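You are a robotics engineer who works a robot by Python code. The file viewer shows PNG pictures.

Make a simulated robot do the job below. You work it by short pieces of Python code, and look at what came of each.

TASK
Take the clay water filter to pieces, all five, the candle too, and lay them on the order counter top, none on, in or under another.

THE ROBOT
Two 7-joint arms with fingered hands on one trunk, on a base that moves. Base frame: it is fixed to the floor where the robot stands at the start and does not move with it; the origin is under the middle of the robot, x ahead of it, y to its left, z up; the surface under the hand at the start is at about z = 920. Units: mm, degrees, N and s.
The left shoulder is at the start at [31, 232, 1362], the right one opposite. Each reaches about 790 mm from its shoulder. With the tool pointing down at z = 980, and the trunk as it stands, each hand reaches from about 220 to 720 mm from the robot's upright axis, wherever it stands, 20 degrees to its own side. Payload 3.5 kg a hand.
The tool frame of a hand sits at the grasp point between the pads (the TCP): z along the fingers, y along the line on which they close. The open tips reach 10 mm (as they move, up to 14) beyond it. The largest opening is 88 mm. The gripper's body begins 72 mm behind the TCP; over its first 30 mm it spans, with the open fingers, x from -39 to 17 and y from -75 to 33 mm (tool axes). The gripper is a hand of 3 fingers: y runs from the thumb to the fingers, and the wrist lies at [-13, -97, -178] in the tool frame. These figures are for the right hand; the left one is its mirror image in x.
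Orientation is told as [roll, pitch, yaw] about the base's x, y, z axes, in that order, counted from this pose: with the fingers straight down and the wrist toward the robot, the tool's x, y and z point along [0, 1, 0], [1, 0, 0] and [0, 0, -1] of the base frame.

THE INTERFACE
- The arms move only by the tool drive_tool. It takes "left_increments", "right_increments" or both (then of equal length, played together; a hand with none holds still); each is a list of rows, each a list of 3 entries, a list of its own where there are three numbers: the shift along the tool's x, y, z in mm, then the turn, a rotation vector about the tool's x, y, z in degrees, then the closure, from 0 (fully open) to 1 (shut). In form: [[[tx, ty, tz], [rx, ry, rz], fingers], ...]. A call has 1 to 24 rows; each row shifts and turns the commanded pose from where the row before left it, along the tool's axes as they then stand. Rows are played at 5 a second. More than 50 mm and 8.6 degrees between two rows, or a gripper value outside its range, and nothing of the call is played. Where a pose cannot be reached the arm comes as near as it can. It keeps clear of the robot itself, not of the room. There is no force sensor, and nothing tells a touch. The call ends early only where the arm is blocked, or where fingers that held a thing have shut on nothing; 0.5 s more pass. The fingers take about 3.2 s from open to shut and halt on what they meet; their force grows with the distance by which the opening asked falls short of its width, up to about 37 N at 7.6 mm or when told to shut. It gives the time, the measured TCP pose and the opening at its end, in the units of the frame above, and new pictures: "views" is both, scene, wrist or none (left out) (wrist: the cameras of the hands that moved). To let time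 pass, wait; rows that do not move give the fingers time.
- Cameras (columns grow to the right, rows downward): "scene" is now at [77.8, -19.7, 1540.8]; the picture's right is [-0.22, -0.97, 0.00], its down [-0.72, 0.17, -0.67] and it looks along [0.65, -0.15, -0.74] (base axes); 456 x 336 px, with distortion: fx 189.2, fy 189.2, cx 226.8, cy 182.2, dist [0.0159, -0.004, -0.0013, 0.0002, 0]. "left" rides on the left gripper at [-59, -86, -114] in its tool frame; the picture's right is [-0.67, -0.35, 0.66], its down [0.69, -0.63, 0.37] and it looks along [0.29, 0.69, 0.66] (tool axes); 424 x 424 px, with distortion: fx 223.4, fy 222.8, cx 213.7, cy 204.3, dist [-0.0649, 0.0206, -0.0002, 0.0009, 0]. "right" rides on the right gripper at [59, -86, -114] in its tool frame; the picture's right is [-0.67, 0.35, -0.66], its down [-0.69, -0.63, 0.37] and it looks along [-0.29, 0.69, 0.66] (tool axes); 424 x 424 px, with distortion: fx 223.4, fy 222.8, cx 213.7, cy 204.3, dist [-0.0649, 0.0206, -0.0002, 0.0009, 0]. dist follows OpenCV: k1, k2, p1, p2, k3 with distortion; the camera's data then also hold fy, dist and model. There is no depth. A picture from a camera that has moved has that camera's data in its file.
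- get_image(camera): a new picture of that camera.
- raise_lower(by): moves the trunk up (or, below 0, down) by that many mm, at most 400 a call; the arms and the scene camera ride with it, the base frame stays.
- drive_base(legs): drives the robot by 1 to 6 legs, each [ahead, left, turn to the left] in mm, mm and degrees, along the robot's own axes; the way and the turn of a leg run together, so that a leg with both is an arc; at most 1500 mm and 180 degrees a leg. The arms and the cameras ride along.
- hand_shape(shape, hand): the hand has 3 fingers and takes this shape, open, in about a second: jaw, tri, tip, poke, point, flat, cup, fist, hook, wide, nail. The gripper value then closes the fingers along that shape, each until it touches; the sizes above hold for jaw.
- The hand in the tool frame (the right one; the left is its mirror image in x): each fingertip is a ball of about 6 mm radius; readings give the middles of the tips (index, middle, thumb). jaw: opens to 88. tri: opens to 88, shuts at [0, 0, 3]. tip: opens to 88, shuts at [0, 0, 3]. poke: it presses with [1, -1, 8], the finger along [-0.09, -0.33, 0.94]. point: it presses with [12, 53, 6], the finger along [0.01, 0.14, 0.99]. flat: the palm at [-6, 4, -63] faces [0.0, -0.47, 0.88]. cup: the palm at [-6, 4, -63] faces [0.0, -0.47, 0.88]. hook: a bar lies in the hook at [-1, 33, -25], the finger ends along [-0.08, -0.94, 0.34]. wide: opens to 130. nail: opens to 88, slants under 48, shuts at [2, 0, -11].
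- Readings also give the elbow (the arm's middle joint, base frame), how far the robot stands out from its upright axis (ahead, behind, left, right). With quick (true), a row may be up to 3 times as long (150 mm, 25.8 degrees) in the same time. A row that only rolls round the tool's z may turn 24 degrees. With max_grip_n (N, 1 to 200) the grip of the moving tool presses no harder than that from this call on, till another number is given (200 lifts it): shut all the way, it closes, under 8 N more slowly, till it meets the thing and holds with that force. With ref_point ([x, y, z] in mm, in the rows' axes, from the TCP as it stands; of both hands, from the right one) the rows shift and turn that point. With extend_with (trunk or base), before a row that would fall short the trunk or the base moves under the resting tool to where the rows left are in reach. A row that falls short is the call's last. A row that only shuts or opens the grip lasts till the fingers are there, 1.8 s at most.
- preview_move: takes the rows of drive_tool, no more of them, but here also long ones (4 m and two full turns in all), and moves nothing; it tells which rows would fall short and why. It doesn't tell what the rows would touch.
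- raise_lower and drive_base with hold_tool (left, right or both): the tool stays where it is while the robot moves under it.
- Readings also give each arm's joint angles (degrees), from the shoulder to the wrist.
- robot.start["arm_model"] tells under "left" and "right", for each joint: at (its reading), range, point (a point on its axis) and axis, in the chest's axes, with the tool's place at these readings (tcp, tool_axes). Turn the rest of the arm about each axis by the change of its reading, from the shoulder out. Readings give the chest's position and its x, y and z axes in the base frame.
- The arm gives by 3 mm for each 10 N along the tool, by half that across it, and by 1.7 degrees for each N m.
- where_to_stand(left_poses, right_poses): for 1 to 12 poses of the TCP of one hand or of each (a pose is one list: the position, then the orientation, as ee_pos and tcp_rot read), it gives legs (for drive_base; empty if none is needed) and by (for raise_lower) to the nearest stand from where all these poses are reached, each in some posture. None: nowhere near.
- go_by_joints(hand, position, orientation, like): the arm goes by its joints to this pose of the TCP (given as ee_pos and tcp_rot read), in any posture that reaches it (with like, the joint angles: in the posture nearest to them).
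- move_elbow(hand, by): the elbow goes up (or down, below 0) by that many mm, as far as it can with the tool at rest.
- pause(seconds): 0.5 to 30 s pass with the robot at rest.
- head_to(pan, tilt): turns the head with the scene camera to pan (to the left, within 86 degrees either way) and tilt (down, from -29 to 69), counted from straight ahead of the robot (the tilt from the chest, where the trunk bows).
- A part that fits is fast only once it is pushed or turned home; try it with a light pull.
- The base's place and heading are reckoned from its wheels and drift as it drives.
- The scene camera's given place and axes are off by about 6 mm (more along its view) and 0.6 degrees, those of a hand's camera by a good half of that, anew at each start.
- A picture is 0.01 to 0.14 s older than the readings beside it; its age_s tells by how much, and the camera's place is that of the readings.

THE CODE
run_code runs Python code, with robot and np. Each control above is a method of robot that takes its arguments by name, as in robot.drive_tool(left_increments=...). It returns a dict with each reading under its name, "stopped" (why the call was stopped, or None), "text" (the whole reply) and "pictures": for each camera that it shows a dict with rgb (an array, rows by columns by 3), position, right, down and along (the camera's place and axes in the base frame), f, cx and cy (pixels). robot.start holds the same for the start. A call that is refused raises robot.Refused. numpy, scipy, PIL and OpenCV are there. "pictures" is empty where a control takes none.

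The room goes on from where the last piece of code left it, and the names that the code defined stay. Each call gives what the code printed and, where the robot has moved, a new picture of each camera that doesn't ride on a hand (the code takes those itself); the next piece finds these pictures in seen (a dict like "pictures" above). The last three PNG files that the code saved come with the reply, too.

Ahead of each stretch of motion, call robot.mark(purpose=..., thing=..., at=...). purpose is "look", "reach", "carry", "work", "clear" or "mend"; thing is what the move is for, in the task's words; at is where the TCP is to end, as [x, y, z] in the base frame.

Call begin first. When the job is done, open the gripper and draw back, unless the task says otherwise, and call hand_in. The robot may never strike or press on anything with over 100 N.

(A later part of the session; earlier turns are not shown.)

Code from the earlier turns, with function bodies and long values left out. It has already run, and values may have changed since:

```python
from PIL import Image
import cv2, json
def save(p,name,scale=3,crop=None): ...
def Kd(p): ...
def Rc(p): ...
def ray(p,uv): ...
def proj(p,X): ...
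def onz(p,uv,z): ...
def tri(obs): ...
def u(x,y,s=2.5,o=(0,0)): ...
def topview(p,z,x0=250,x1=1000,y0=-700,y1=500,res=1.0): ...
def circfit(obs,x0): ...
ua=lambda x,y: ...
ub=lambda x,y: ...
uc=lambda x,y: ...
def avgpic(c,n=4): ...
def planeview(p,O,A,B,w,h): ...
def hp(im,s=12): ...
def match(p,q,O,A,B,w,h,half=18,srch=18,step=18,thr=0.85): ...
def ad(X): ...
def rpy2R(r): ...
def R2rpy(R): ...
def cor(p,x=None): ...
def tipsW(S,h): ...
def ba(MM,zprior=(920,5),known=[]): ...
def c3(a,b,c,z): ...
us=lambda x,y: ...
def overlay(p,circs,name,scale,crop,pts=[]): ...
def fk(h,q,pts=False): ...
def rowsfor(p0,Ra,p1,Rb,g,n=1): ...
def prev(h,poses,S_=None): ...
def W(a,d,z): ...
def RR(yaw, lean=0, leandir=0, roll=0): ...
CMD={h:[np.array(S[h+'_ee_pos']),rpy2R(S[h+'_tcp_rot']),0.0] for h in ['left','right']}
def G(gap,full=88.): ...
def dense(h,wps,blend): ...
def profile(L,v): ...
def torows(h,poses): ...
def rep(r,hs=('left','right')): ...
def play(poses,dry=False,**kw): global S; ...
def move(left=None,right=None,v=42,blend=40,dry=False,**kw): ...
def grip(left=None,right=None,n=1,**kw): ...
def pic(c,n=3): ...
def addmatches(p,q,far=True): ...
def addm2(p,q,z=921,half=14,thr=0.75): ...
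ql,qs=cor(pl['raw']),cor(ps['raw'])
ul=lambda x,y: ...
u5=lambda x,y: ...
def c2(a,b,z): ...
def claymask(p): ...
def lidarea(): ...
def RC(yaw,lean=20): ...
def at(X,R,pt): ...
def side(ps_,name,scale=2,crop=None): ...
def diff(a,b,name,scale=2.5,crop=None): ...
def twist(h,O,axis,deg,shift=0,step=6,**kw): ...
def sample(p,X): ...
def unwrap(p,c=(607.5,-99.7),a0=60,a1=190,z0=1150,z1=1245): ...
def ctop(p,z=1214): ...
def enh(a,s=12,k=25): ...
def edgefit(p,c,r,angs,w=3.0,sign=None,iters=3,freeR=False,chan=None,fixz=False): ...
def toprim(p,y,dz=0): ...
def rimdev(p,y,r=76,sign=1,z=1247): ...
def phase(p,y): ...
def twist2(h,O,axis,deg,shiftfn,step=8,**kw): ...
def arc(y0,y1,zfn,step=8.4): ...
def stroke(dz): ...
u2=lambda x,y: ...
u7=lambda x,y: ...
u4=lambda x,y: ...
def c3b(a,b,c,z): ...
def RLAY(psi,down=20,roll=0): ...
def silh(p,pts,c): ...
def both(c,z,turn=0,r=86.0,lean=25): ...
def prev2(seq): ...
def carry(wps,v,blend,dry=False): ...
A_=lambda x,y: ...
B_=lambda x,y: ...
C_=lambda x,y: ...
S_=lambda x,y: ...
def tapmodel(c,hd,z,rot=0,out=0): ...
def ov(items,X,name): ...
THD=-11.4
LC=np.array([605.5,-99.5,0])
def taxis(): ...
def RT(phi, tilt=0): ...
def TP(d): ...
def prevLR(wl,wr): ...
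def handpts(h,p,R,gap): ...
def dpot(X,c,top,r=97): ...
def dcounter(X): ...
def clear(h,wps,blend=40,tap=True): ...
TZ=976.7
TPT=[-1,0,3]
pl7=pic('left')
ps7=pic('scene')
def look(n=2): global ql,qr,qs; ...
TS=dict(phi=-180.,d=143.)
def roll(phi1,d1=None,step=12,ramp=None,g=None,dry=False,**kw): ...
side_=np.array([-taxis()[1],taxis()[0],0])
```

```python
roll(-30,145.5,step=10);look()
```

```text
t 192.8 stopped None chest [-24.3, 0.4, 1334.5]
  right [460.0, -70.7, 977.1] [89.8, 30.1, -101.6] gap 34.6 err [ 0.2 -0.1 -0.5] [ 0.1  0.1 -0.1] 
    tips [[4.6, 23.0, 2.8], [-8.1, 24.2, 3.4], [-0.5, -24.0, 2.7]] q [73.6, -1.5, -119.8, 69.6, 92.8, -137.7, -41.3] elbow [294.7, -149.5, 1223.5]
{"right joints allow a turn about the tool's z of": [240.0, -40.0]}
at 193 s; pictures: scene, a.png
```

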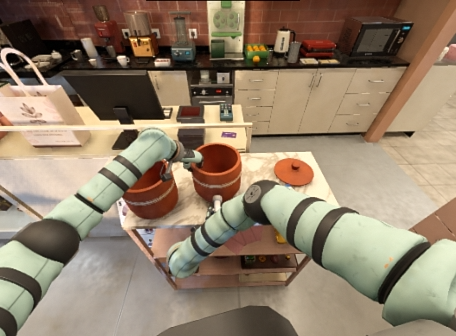

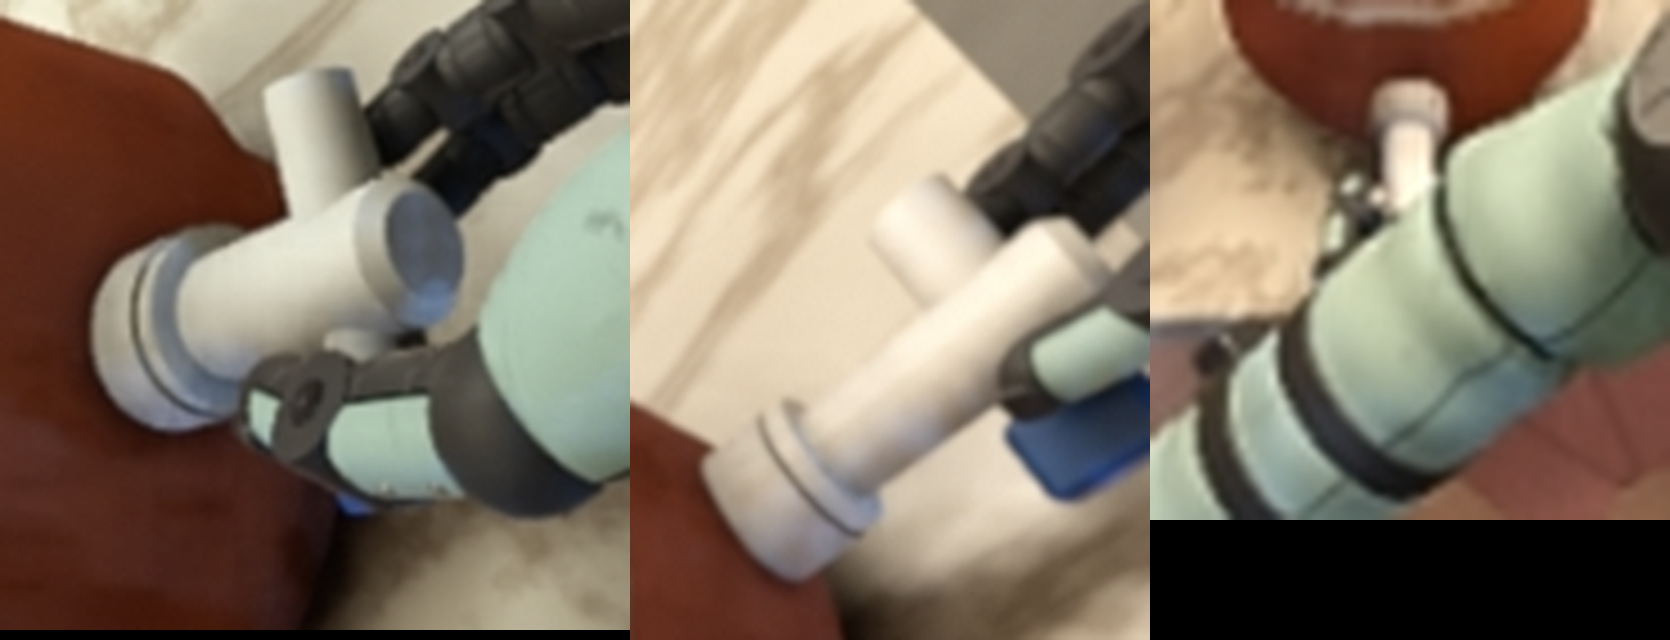

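```python
roll(0,145.8,step=10);look()
TM=dict(rings=[(155,10.8),(108,16)],d=143.5,sp=30,bh=(17,33.5))
def ovt(rot,out,name='b.png'): ov([(qr,(130,190,270,330),4.5),(ql,(294,10,424,170),4)],tapmodel(LC,THD,TZ,rot,out),name)
ovt(128,1.1)
```

```text
t 194.8 stopped None chest [-25.3, 1.2, 1336.8]
  right [459.8, -70.8, 977.6] [90.3, 0.2, -101.6] gap 34.9 err [ 0.2 -0.7 -0.1] [ 0.1 -0.3 -0.2] 
    tips [[3.7, 23.3, 2.6], [-8.1, 24.2, 3.4], [-0.5, -24.0, 2.7]] q [63.3, -8.2, -121.3, 51.3, 102.5, -165.3, -48.9] elbow [253.4, -132.1, 1177.9]
{"right joints allow a turn about the tool's z of": [270.0, -10.0]}
at 195 s; pictures: scene, a.png, b.png
```

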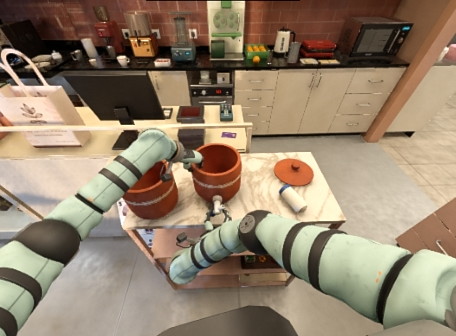

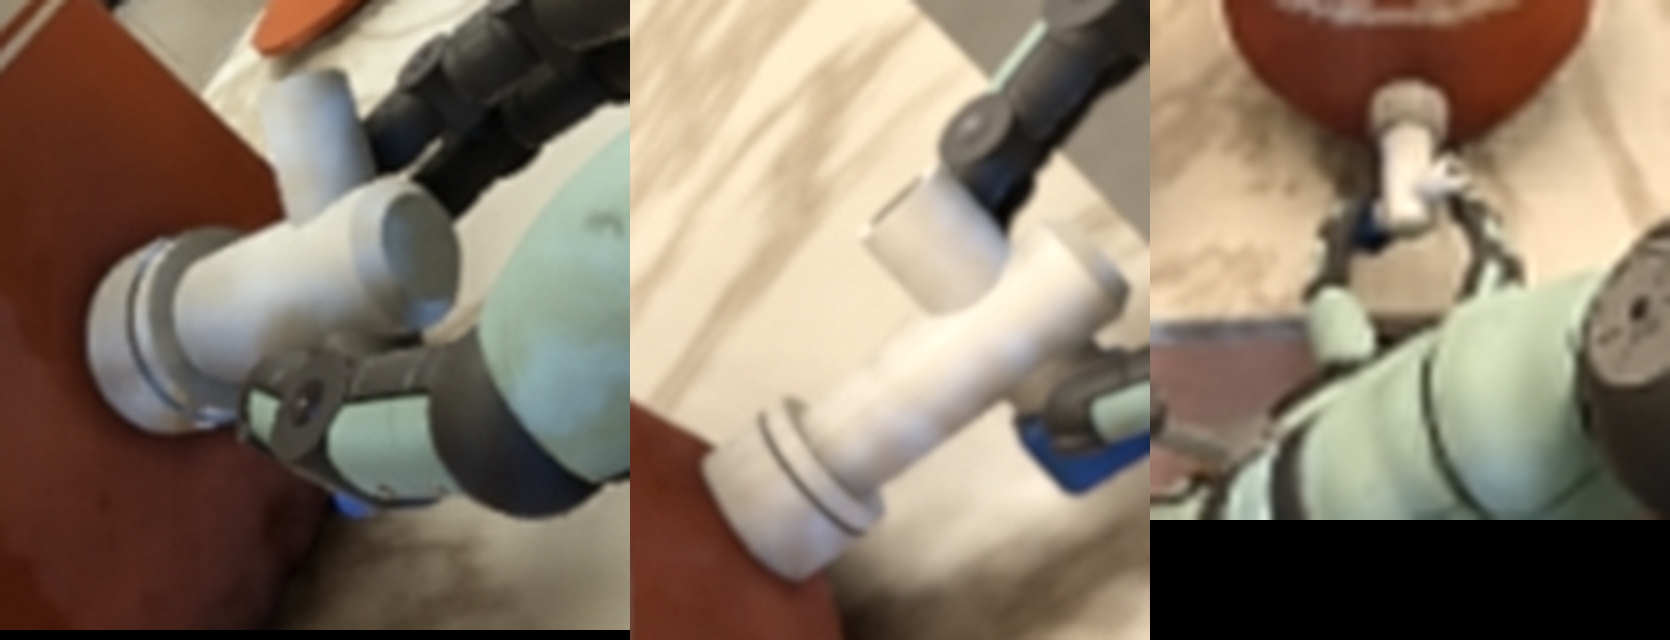

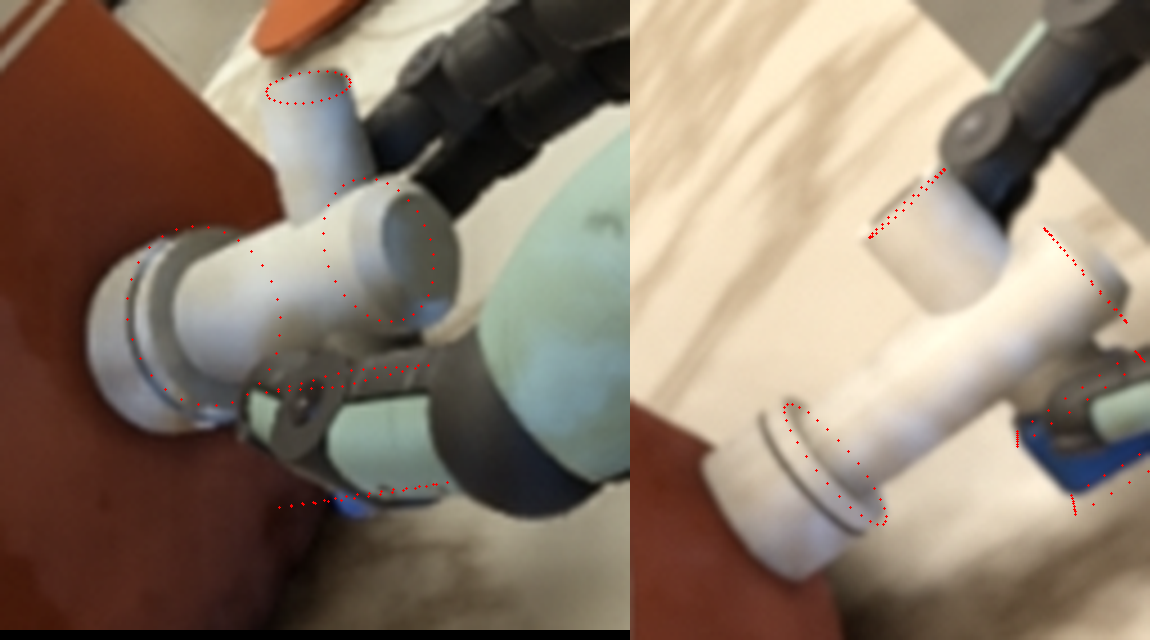

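```python
def back(phi1,d1,dry=False):
    phi0,d0=TS['phi'],TS['d'];poses=[];A=abs(phi1-phi0)
    sm=lambda x:(lambda c:c*c*(3-2*c))(np.clip(x,0,1))
    for t in profile(A,15):
        a=A*t;R=RT(phi0+(phi1-phi0)*t);d=d0+(d1-d0)*t+27*min(sm(a/(60 if TS.get('fork') else 30)),sm((A-a)/32))
        poses.append((at(TP(d),R,TPT),R,G(36)))
    play({'right':poses},dry)
    if not dry: TS.update(phi=phi1,d=d1,fork=False)
TS['fork']=True
back(-232,143,dry=True)
back(-232,143);look()
```

```text
18 every row is in reach
right fingertips at the last pose, as now bent (base frame): [[468.0, -54.0, 992.0], [466.0, -64.0, 1001.0], [462.0, -86.0, 958.0]]
Traceback (most recent call last):
  File "code72", line 12, in <module>
    back(-232,143);look()
    ~~~~^^^^^^^^^^
  File "code72", line 8, in back
    play({'right':poses},dry)
    ~~~~^^^^^^^^^^^^^^^^^^^^^
  File "code9", line 45, in play
    S=robot.drive_tool(**{h+'_increments':torows(h,poses[h][i:i+24]) for h in poses},**kw)
Refused: row 2 steps farther than a row can; nothing moved
at 195 s; pictures: scene
```

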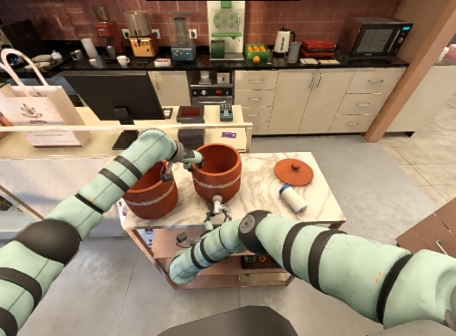

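```python
def back(phi1,d1,dry=False):
    phi0,d0=TS['phi'],TS['d'];poses=[];A=abs(phi1-phi0)
    sm=lambda x:(lambda c:c*c*(3-2*c))(np.clip(x,0,1))
    head=[5,8.5,8.5,8.5,8.5];tail=[8.5,8.5,8.5,7,4];mid=A-sum(head)-sum(tail);n=int(np.ceil(mid/14))
    for a in np.cumsum(head+[mid/n]*n+tail):
        R=RT(phi0+(phi1-phi0)*a/A);dm=max(d0,d1+2)+25
        d=d0+(dm-d0)*sm(a/sum(head)) if a<A/2 else d1+(dm-d1)*sm((A-a)/sum(tail))
        poses.append((at(TP(d),R,TPT),R,G(36)))
    play({'right':poses},dry)
    if not dry: TS.update(phi=phi1,d=d1)
back(-232,143);look()
```

```text
t 200.4 stopped None chest [-25.7, 0.8, 1336.8]
  right [463.3, -70.5, 977.4] [-90.6, -51.9, 78.9] gap 34.5 err [ 0.8 -0.6  1.3] [-0.2 -0.3 -0.2] 
    tips [[4.7, 24.0, 3.7], [-8.1, 24.2, 3.4], [-0.5, -24.0, 2.7]] q [32.2, 20.9, -86.5, 69.3, -60.8, -100.9, 122.5] elbow [182.5, -307.2, 1091.5]
{"right joints allow a turn about the tool's z of": [40.0, -250.0]}
at 200 s; pictures: scene, a.png
```

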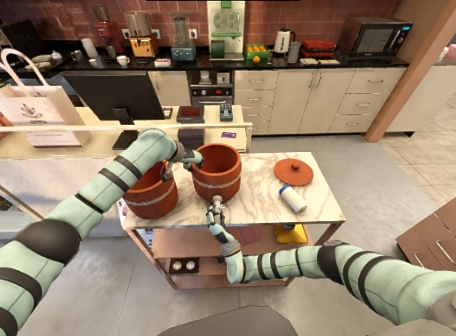

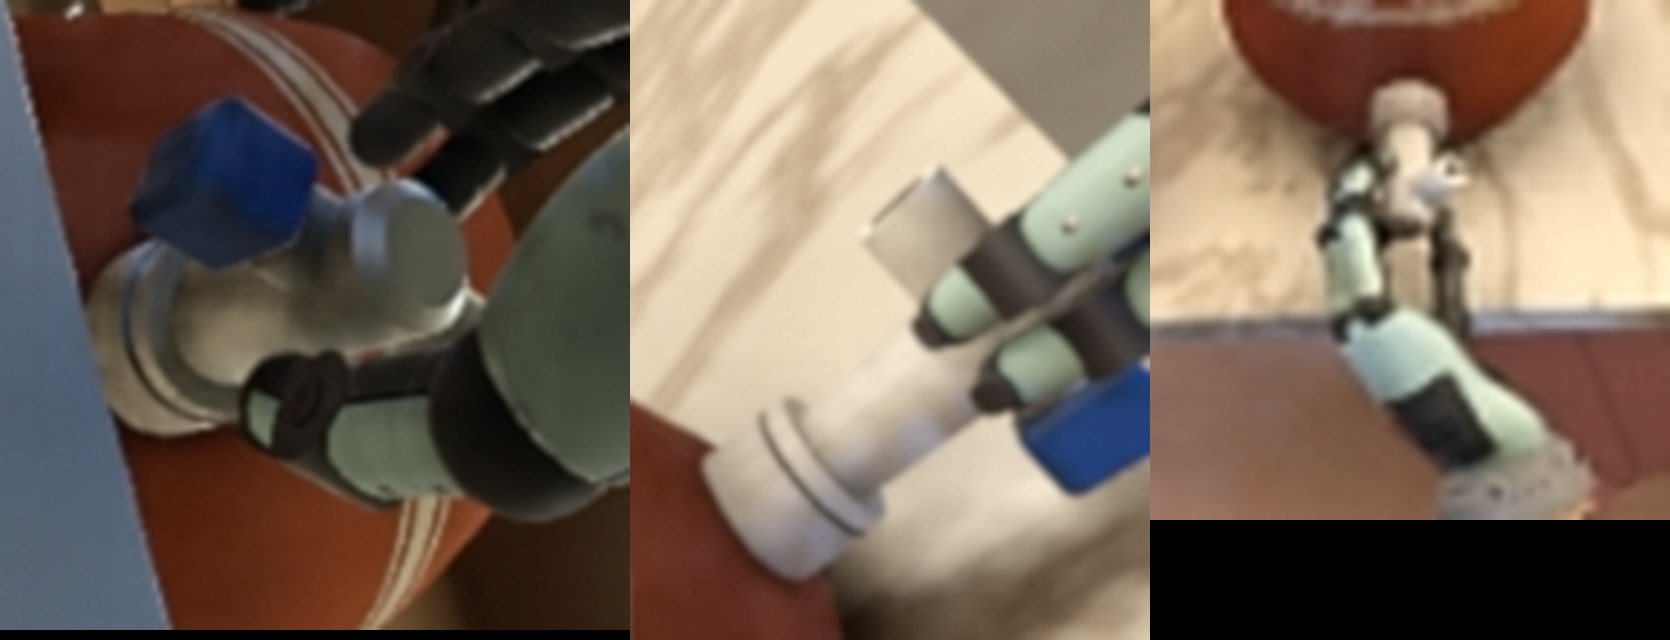

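```python
grip(right=1.0,max_grip_n=16)
roll(-150,145.2,step=12);look()
```

```text
t 202.1 stopped None chest [-25.3, 1.1, 1336.8]
  right [463.5, -70.5, 977.2] [-90.5, -51.9, 78.8] gap 13.2 err [ 1.  -0.6  1.1] [-0.2 -0.3 -0.2] 
    tips [[5.7, 11.1, 5.1], [-9.6, 11.0, 2.4], [-0.2, -15.5, 2.2]] q [32.2, 20.9, -86.5, 69.3, -60.8, -100.9, 122.6] elbow [182.5, -307.2, 1091.5]
{"right joints allow a turn about the tool's z of": [40.0, -250.0]}
t 204.3 stopped None chest [-24.6, 0.4, 1335.2]
  right [460.9, -70.6, 973.7] [-89.9, 30.2, 78.7] gap 12.4 err [ 0.8  0.1 -2.1] [-0.2  0.1  0. ] 
    tips [[4.8, 11.5, 3.5], [-9.5, 10.9, 3.0], [0.8, -15.9, 1.5]] q [58.7, 34.1, -107.1, 103.4, -8.1, -81.8, 27.4] elbow [277.5, -347.7, 1207.5]
{"right joints allow a turn about the tool's z of": [120.0, -160.0]}
at 204 s; pictures: scene, a.png
```

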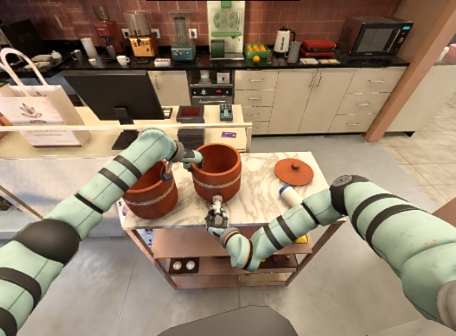

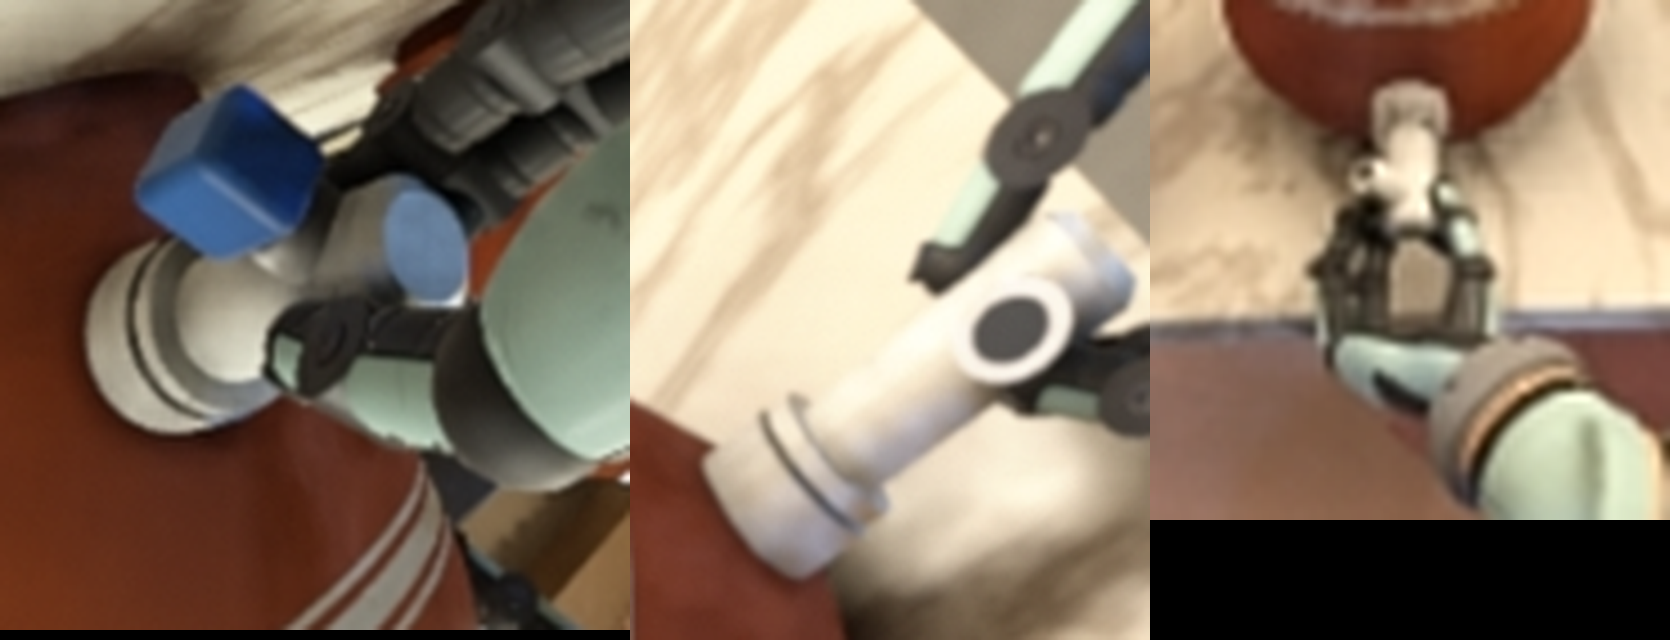

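```python
ST=[]
def strip(p):
    o=np.array(p['position'])-TP(120);n=o-(o@taxis())*taxis();n/=np.linalg.norm(n);w=np.cross(taxis(),n)
    D,V=np.meshgrid(np.arange(85,185,.1),np.arange(-8,8,.1))
    X=TP(0)-taxis()*D[...,None]+w*V[...,None]+n*np.sqrt(16.3**2-V**2)[...,None]
    im=np.clip(sample(p,X),0,255).astype(np.uint8).copy()
    for k in range(0,1000,50): cv2.line(im,(k,0),(k,12),(255,0,0),1)
    ST.append(im);Image.fromarray(np.vstack(ST[-6:])).save('b.png')
strip(pl7);strip(ql)
roll(-10,147.0,step=13);look();strip(ql)
```

```text
t 207.5 stopped None chest [-25.1, 0.3, 1335.6]
  right [459.0, -69.6, 978.0] [90.2, 10.1, -101.3] gap 12.0 err [0.6 0.4 0.3] [ 0.1 -0.2  0.1] 
    tips [[4.4, 11.0, 3.0], [-10.1, 10.6, 4.3], [-1.3, -16.8, 2.4]] q [62.3, -3.9, -113.2, 57.8, 95.6, -163.9, -44.8] elbow [265.4, -152.6, 1178.0]
{"right joints allow a turn about the tool's z of": [260.0, -20.0]}
at 207 s; pictures: scene, a.png, b.png
```

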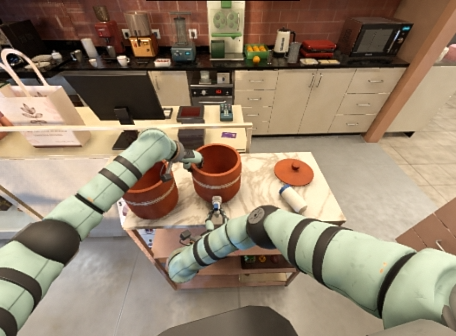

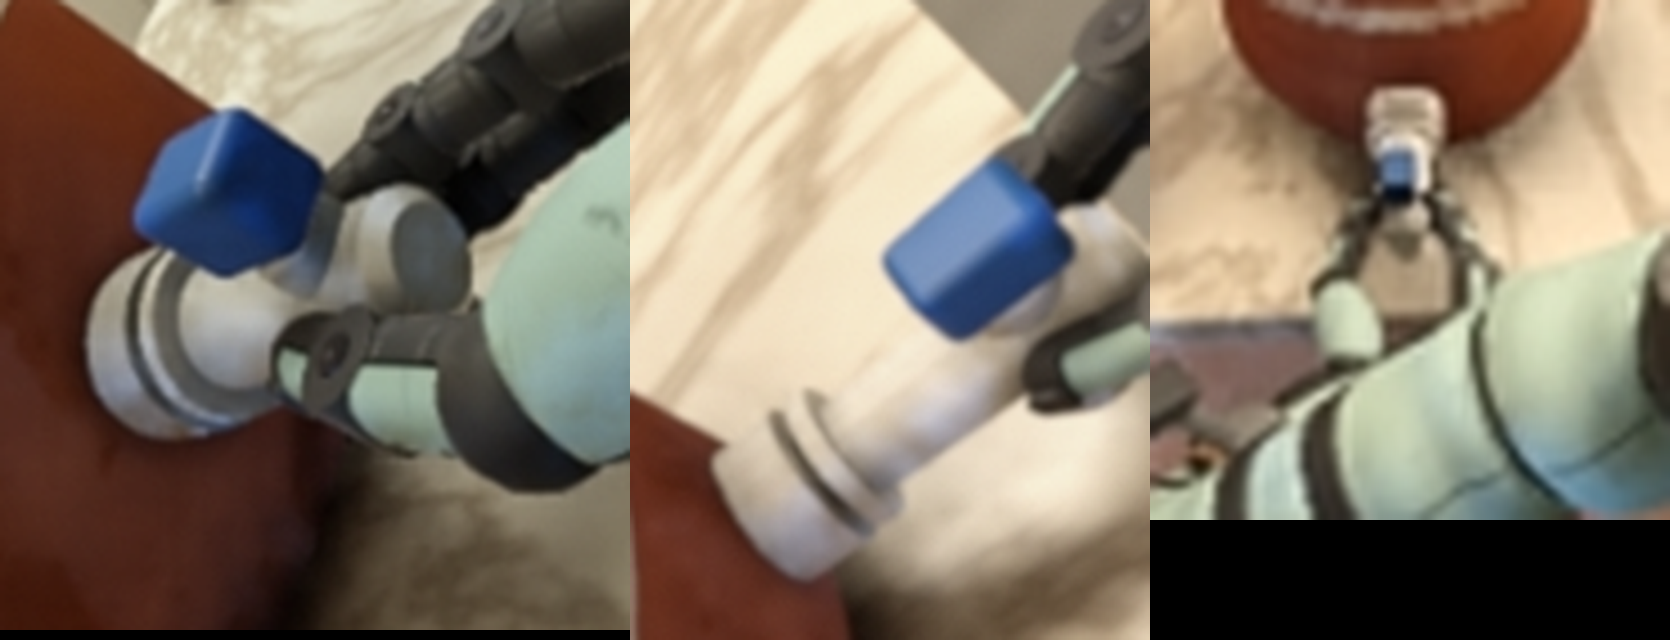

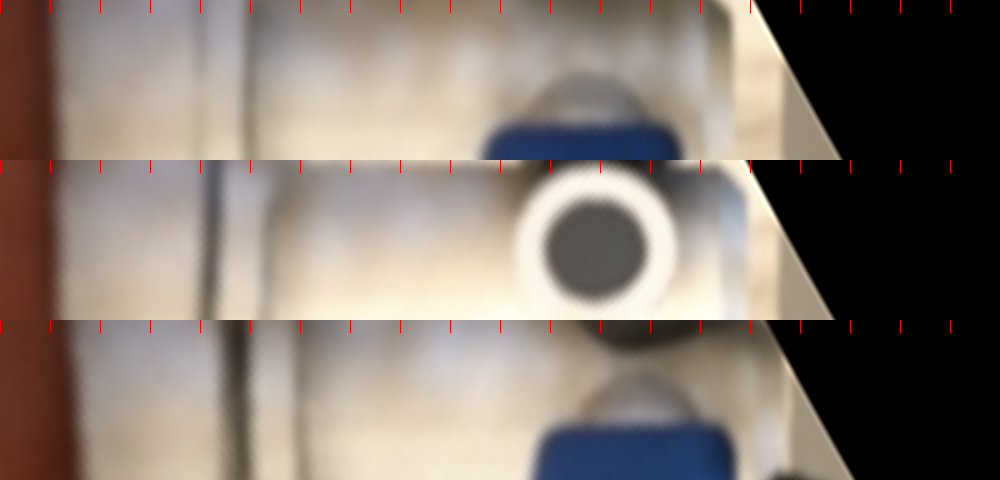

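```python
grip(right=G(36));back(-185,146);look();strip(ql)
```

```text
t 209.4 stopped None chest [-25.5, 0.2, 1335.5]
  right [457.1, -70.7, 977.3] [90.0, 10.1, -101.4] gap 35.5 err [-1.3 -0.7 -0.4] [ 0.1 -0.   0. ] 
    tips [[5.5, 23.6, 3.3], [-10.4, 23.7, 3.5], [0.0, -25.4, 2.5]] q [62.4, -3.7, -113.3, 58.0, 96.0, -164.1, -44.5] elbow [262.0, -151.0, 1175.9]
{"right joints allow a turn about the tool's z of": [260.0, -20.0]}
t 213.9 stopped None chest [-25.4, -0.2, 1334.2]
  right [459.0, -69.9, 976.4] [-90.0, -4.8, 78.5] gap 35.5 err [-0.5  0.1  0.7] [-0.2  0.  -0.1] 
    tips [[5.5, 23.6, 3.3], [-10.4, 23.7, 3.5], [0.0, -25.4, 2.5]] q [48.4, 33.5, -103.4, 94.0, -37.5, -84.9, 67.1] elbow [243.3, -353.0, 1163.6]
{"right joints allow a turn about the tool's z of": [80.0, -200.0]}
at 214 s; pictures: scene, a.png, b.png
```

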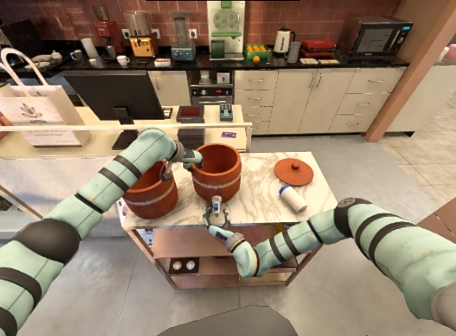

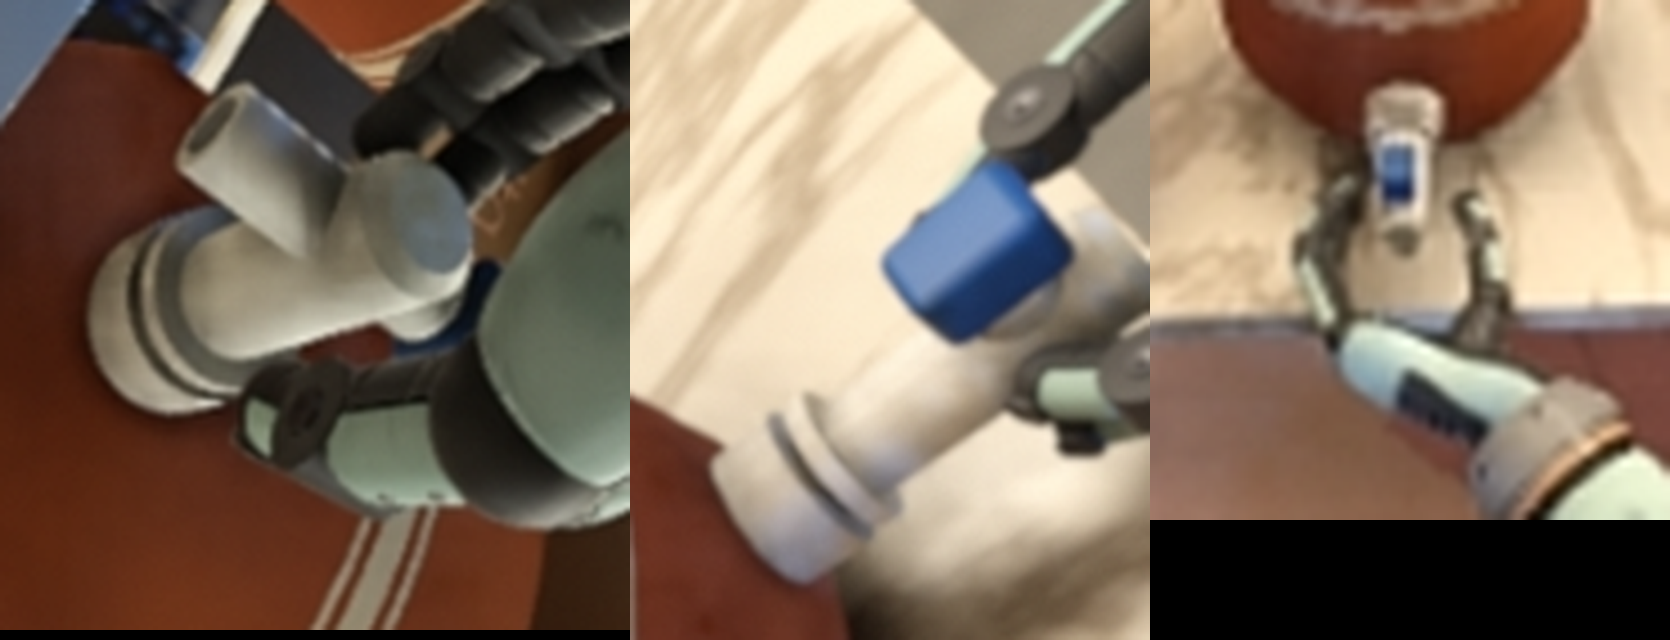

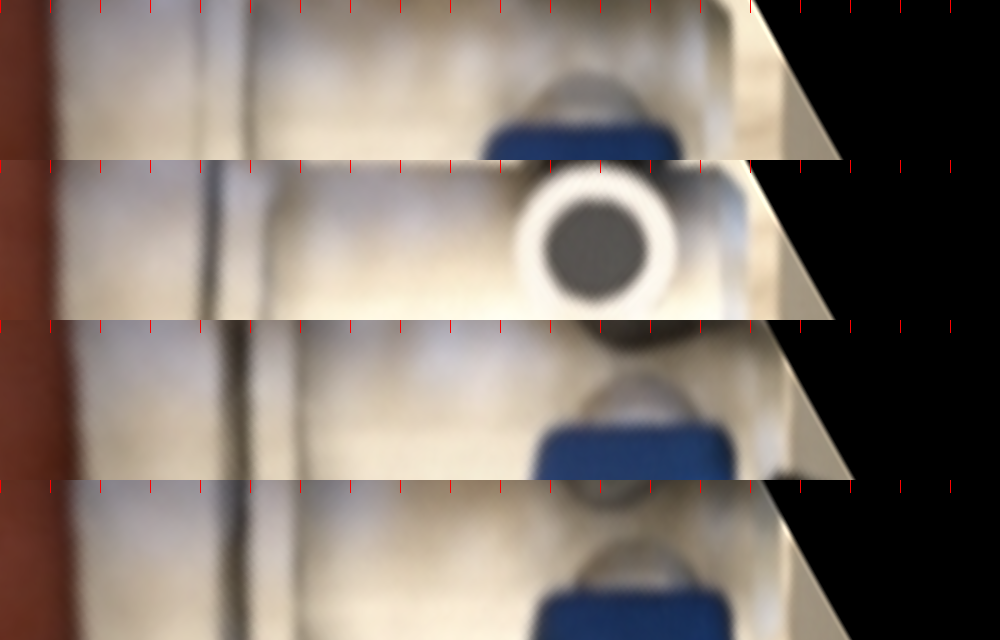

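```python
LC=LC+side_*1.0
grip(right=1.0);roll(-10,149.3,step=13);look();strip(ql)
```

```text
t 215.8 stopped None chest [-25.1, -0.1, 1334.2]
  right [459.2, -69.8, 976.1] [-89.9, -4.8, 78.6] gap 15.2 err [-0.3  0.2  0.4] [-0.2  0.1  0. ] 
    tips [[4.8, 15.8, 2.5], [-9.8, 14.6, 2.8], [0.7, -11.8, 2.7]] q [48.4, 33.5, -103.5, 94.0, -37.5, -84.8, 67.0] elbow [244.1, -353.0, 1163.9]
{"right joints allow a turn about the tool's z of": [80.0, -200.0]}
t 219.5 stopped None chest [-23.5, 1.6, 1336.1]
  right [457.1, -67.3, 978.3] [89.7, 9.8, -101.4] gap 13.4 err [0.7 1.3 0.6] [-0.1  0.3  0.1] 
    tips [[5.7, 14.1, 2.8], [-9.4, 13.9, 3.6], [-0.4, -12.9, 3.2]] q [62.9, -4.4, -113.9, 57.7, 97.0, -163.7, -44.7] elbow [262.7, -146.8, 1177.0]
{"right joints allow a turn about the tool's z of": [260.0, -20.0]}
at 220 s; pictures: scene, a.png, b.png
```

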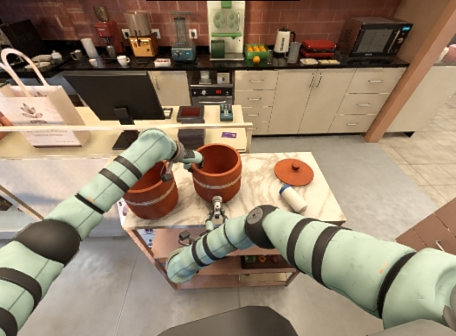

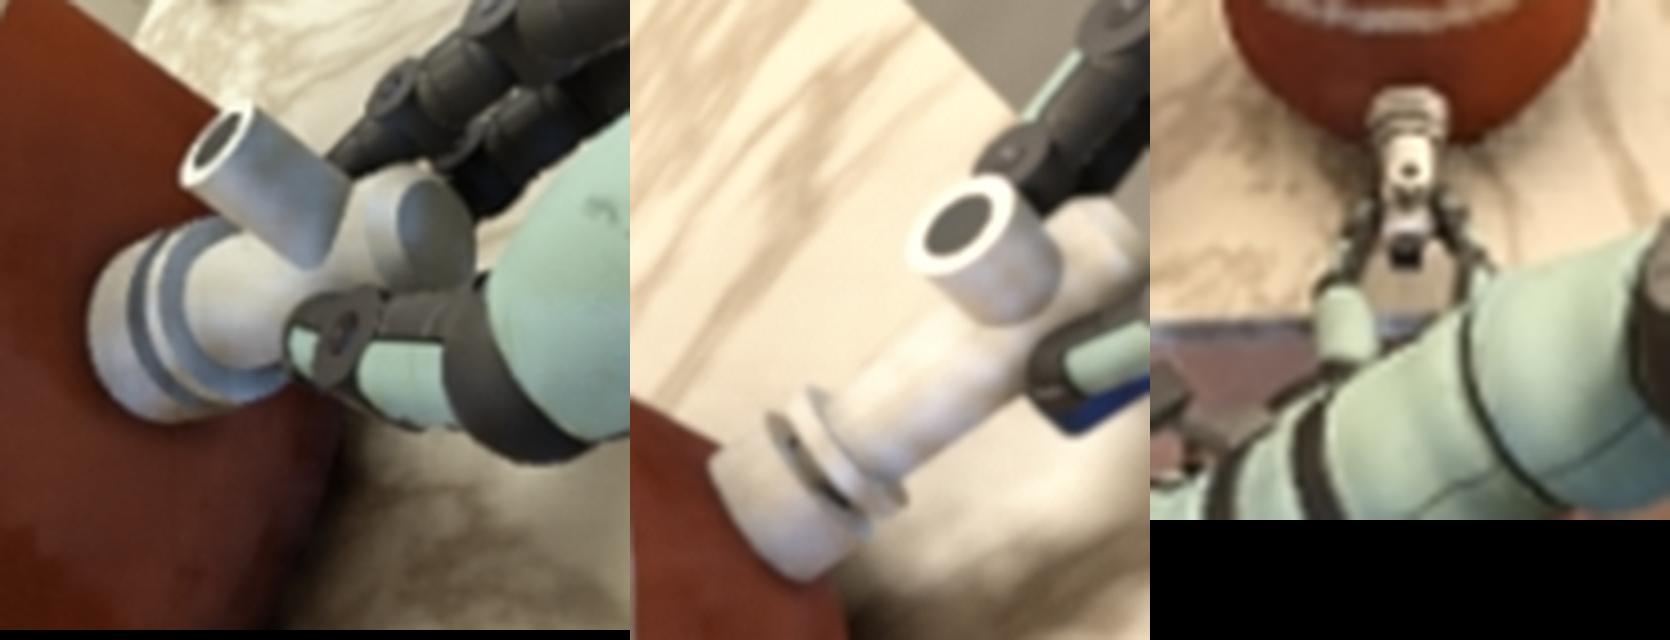

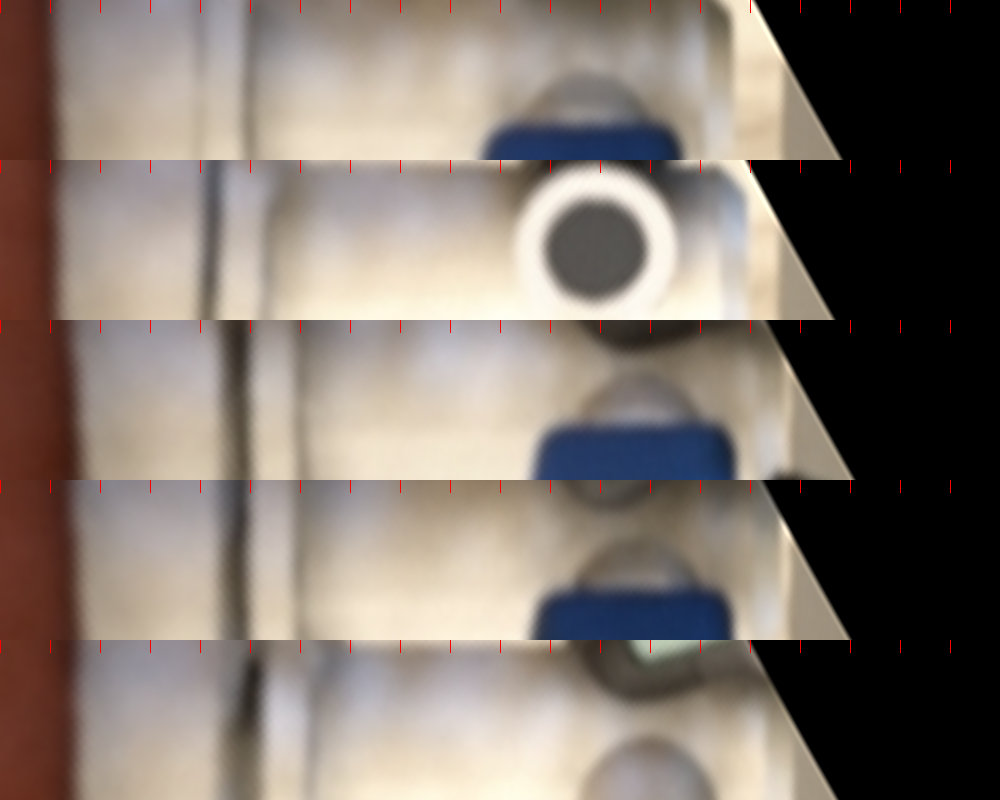

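```python
roll(3,150.2,step=7);look();strip(ql);ovt(548,6.5,'c.png')
```

```text
t 220.3 stopped None chest [-23.3, 1.6, 1336.0]
  right [456.1, -66.5, 977.2] [89.7, -3.1, -101.2] gap 13.4 err [ 0.6  1.7 -0.5] [-0.   0.3  0.2] 
    tips [[5.2, 15.6, 2.3], [-9.6, 13.7, 2.9], [-0.4, -13.2, 2.4]] q [64.3, -10.1, -125.6, 50.0, 106.7, -165.2, -50.1] elbow [251.5, -122.2, 1176.1]
{"right joints allow a turn about the tool's z of": [270.0, -10.0]}
at 220 s; pictures: scene, a.png, b.png, c.png
```

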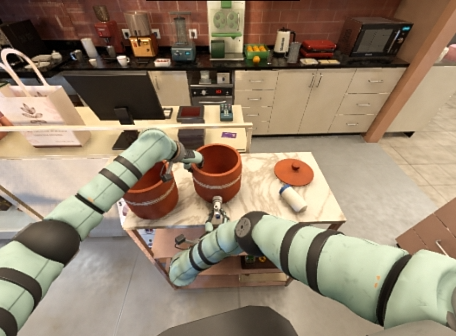

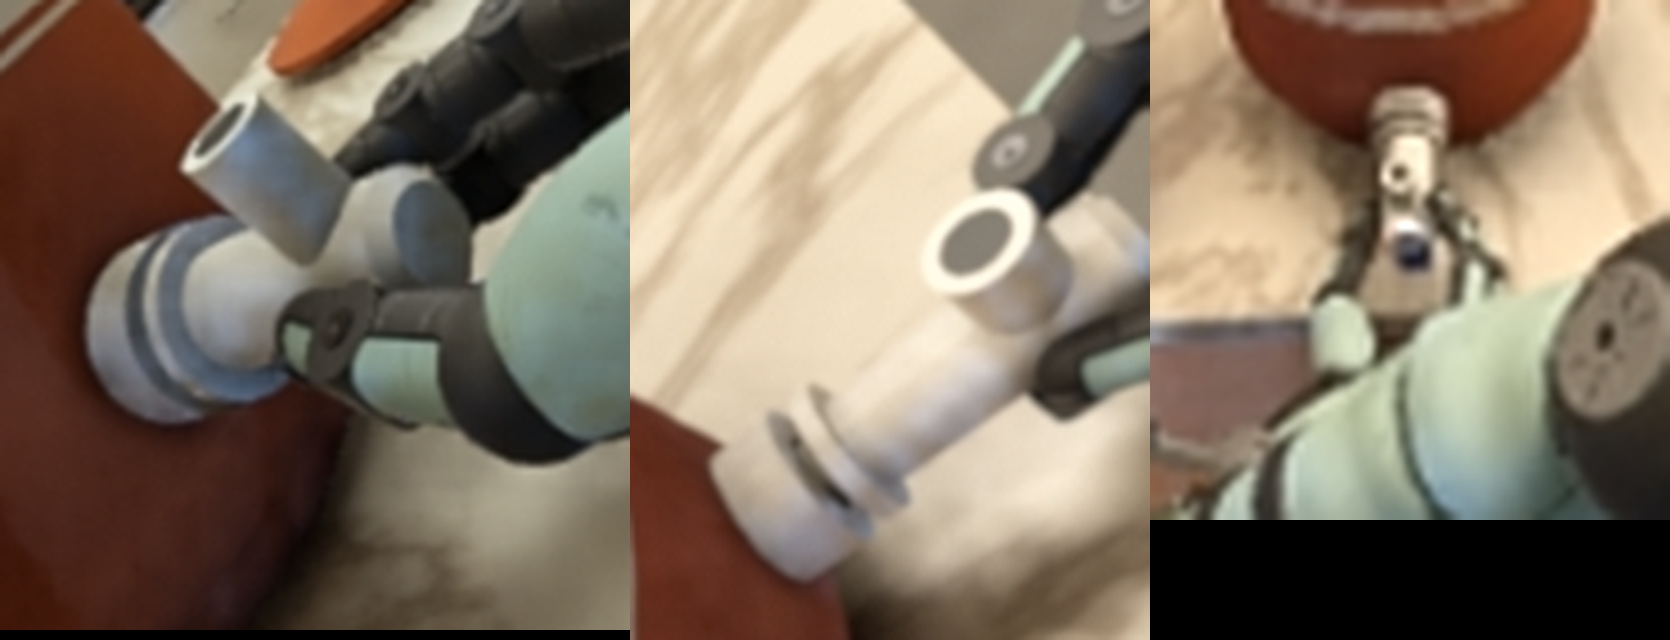

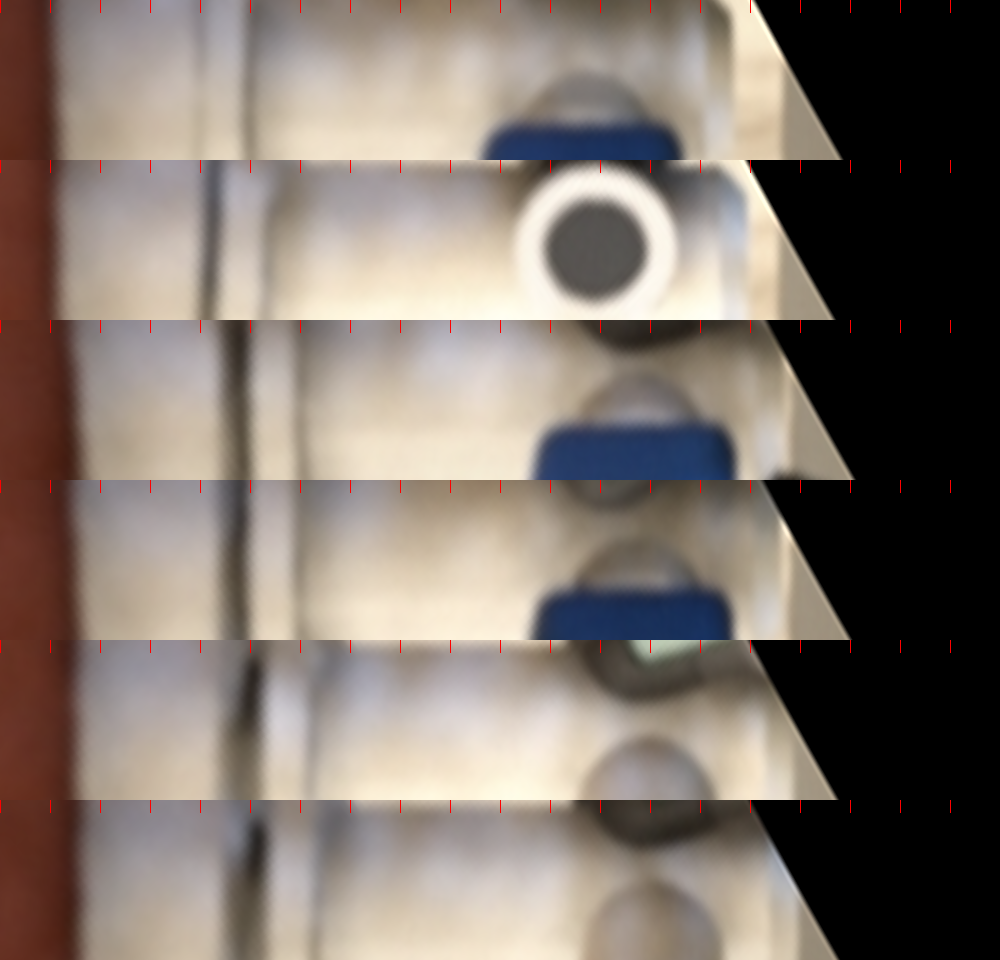

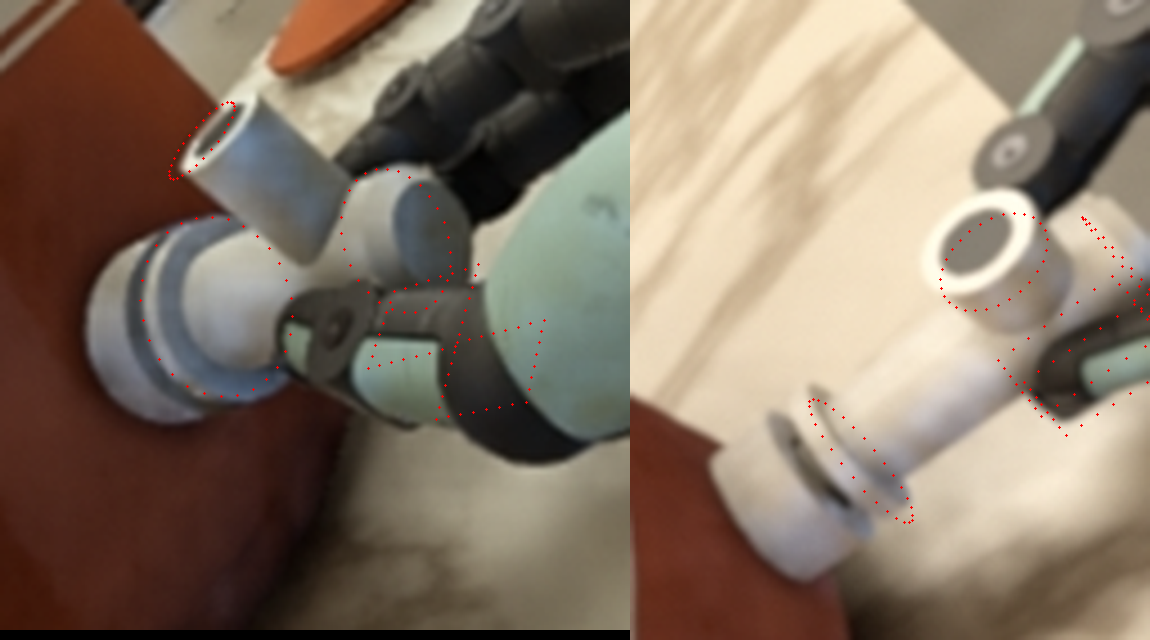

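```python
LC=LC-side_*1.5
grip(right=G(36));back(-178,147.8)
grip(right=1.0);roll(3,151.8,step=13);look();strip(ql)
```

```text
t 222.4 stopped None chest [-25.2, -0.5, 1335.1]
  right [455.6, -69.2, 978.4] [90.1, -2.9, -101.3] gap 36.6 err [ 0.1 -1.   0.7] [ 0.1 -0.1  0.1] 
    tips [[5.1, 23.7, 3.2], [-8.7, 24.0, 2.6], [-0.2, -25.3, 2.1]] q [65.1, -10.2, -126.8, 50.9, 108.7, -165.1, -48.8] elbow [254.8, -120.0, 1183.1]
{"right joints allow a turn about the tool's z of": [270.0, -10.0]}
t 227.0 stopped None chest [-25.4, -0.3, 1335.3]
  right [457.1, -71.3, 976.5] [-89.9, 2.1, 78.7] gap 36.6 err [-0.5 -1.1  0.8] [-0.1  0.1  0.1] 
    tips [[5.1, 23.7, 3.2], [-8.7, 24.0, 2.6], [-0.2, -25.3, 2.1]] q [50.5, 34.2, -104.8, 96.7, -32.8, -83.3, 59.1] elbow [251.8, -356.2, 1173.2]
{"right joints allow a turn about the tool's z of": [90.0, -190.0]}
t 229.1 stopped None chest [-25.0, 0.1, 1334.9]
  right [457.5, -71.0, 976.5] [-89.8, 2.1, 78.7] gap 16.5 err [-0.1 -0.8  0.8] [-0.1  0.2  0.1] 
    tips [[4.7, 15.8, 2.9], [-9.4, 14.6, 3.0], [0.0, -12.0, 2.3]] q [50.5, 34.2, -104.8, 96.8, -32.8, -83.3, 59.0] elbow [249.3, -356.4, 1175.6]
{"right joints allow a turn about the tool's z of": [90.0, -190.0]}
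t 232.7 stopped None chest [-24.4, -0.0, 1334.6]
  right [455.8, -69.2, 977.3] [89.5, -3.1, -101.4] gap 14.1 err [ 2.1  0.1 -0.4] [ 0.   0.5 -0. ] 
    tips [[6.2, 14.6, 3.7], [-9.6, 12.8, 3.2], [1.3, -13.2, 2.9]] q [65.3, -10.1, -126.9, 51.3, 109.0, -165.1, -48.9] elbow [255.4, -119.1, 1179.4]
{"right joints allow a turn about the tool's z of": [270.0, -10.0]}
at 233 s; pictures: scene, a.png, b.png
```

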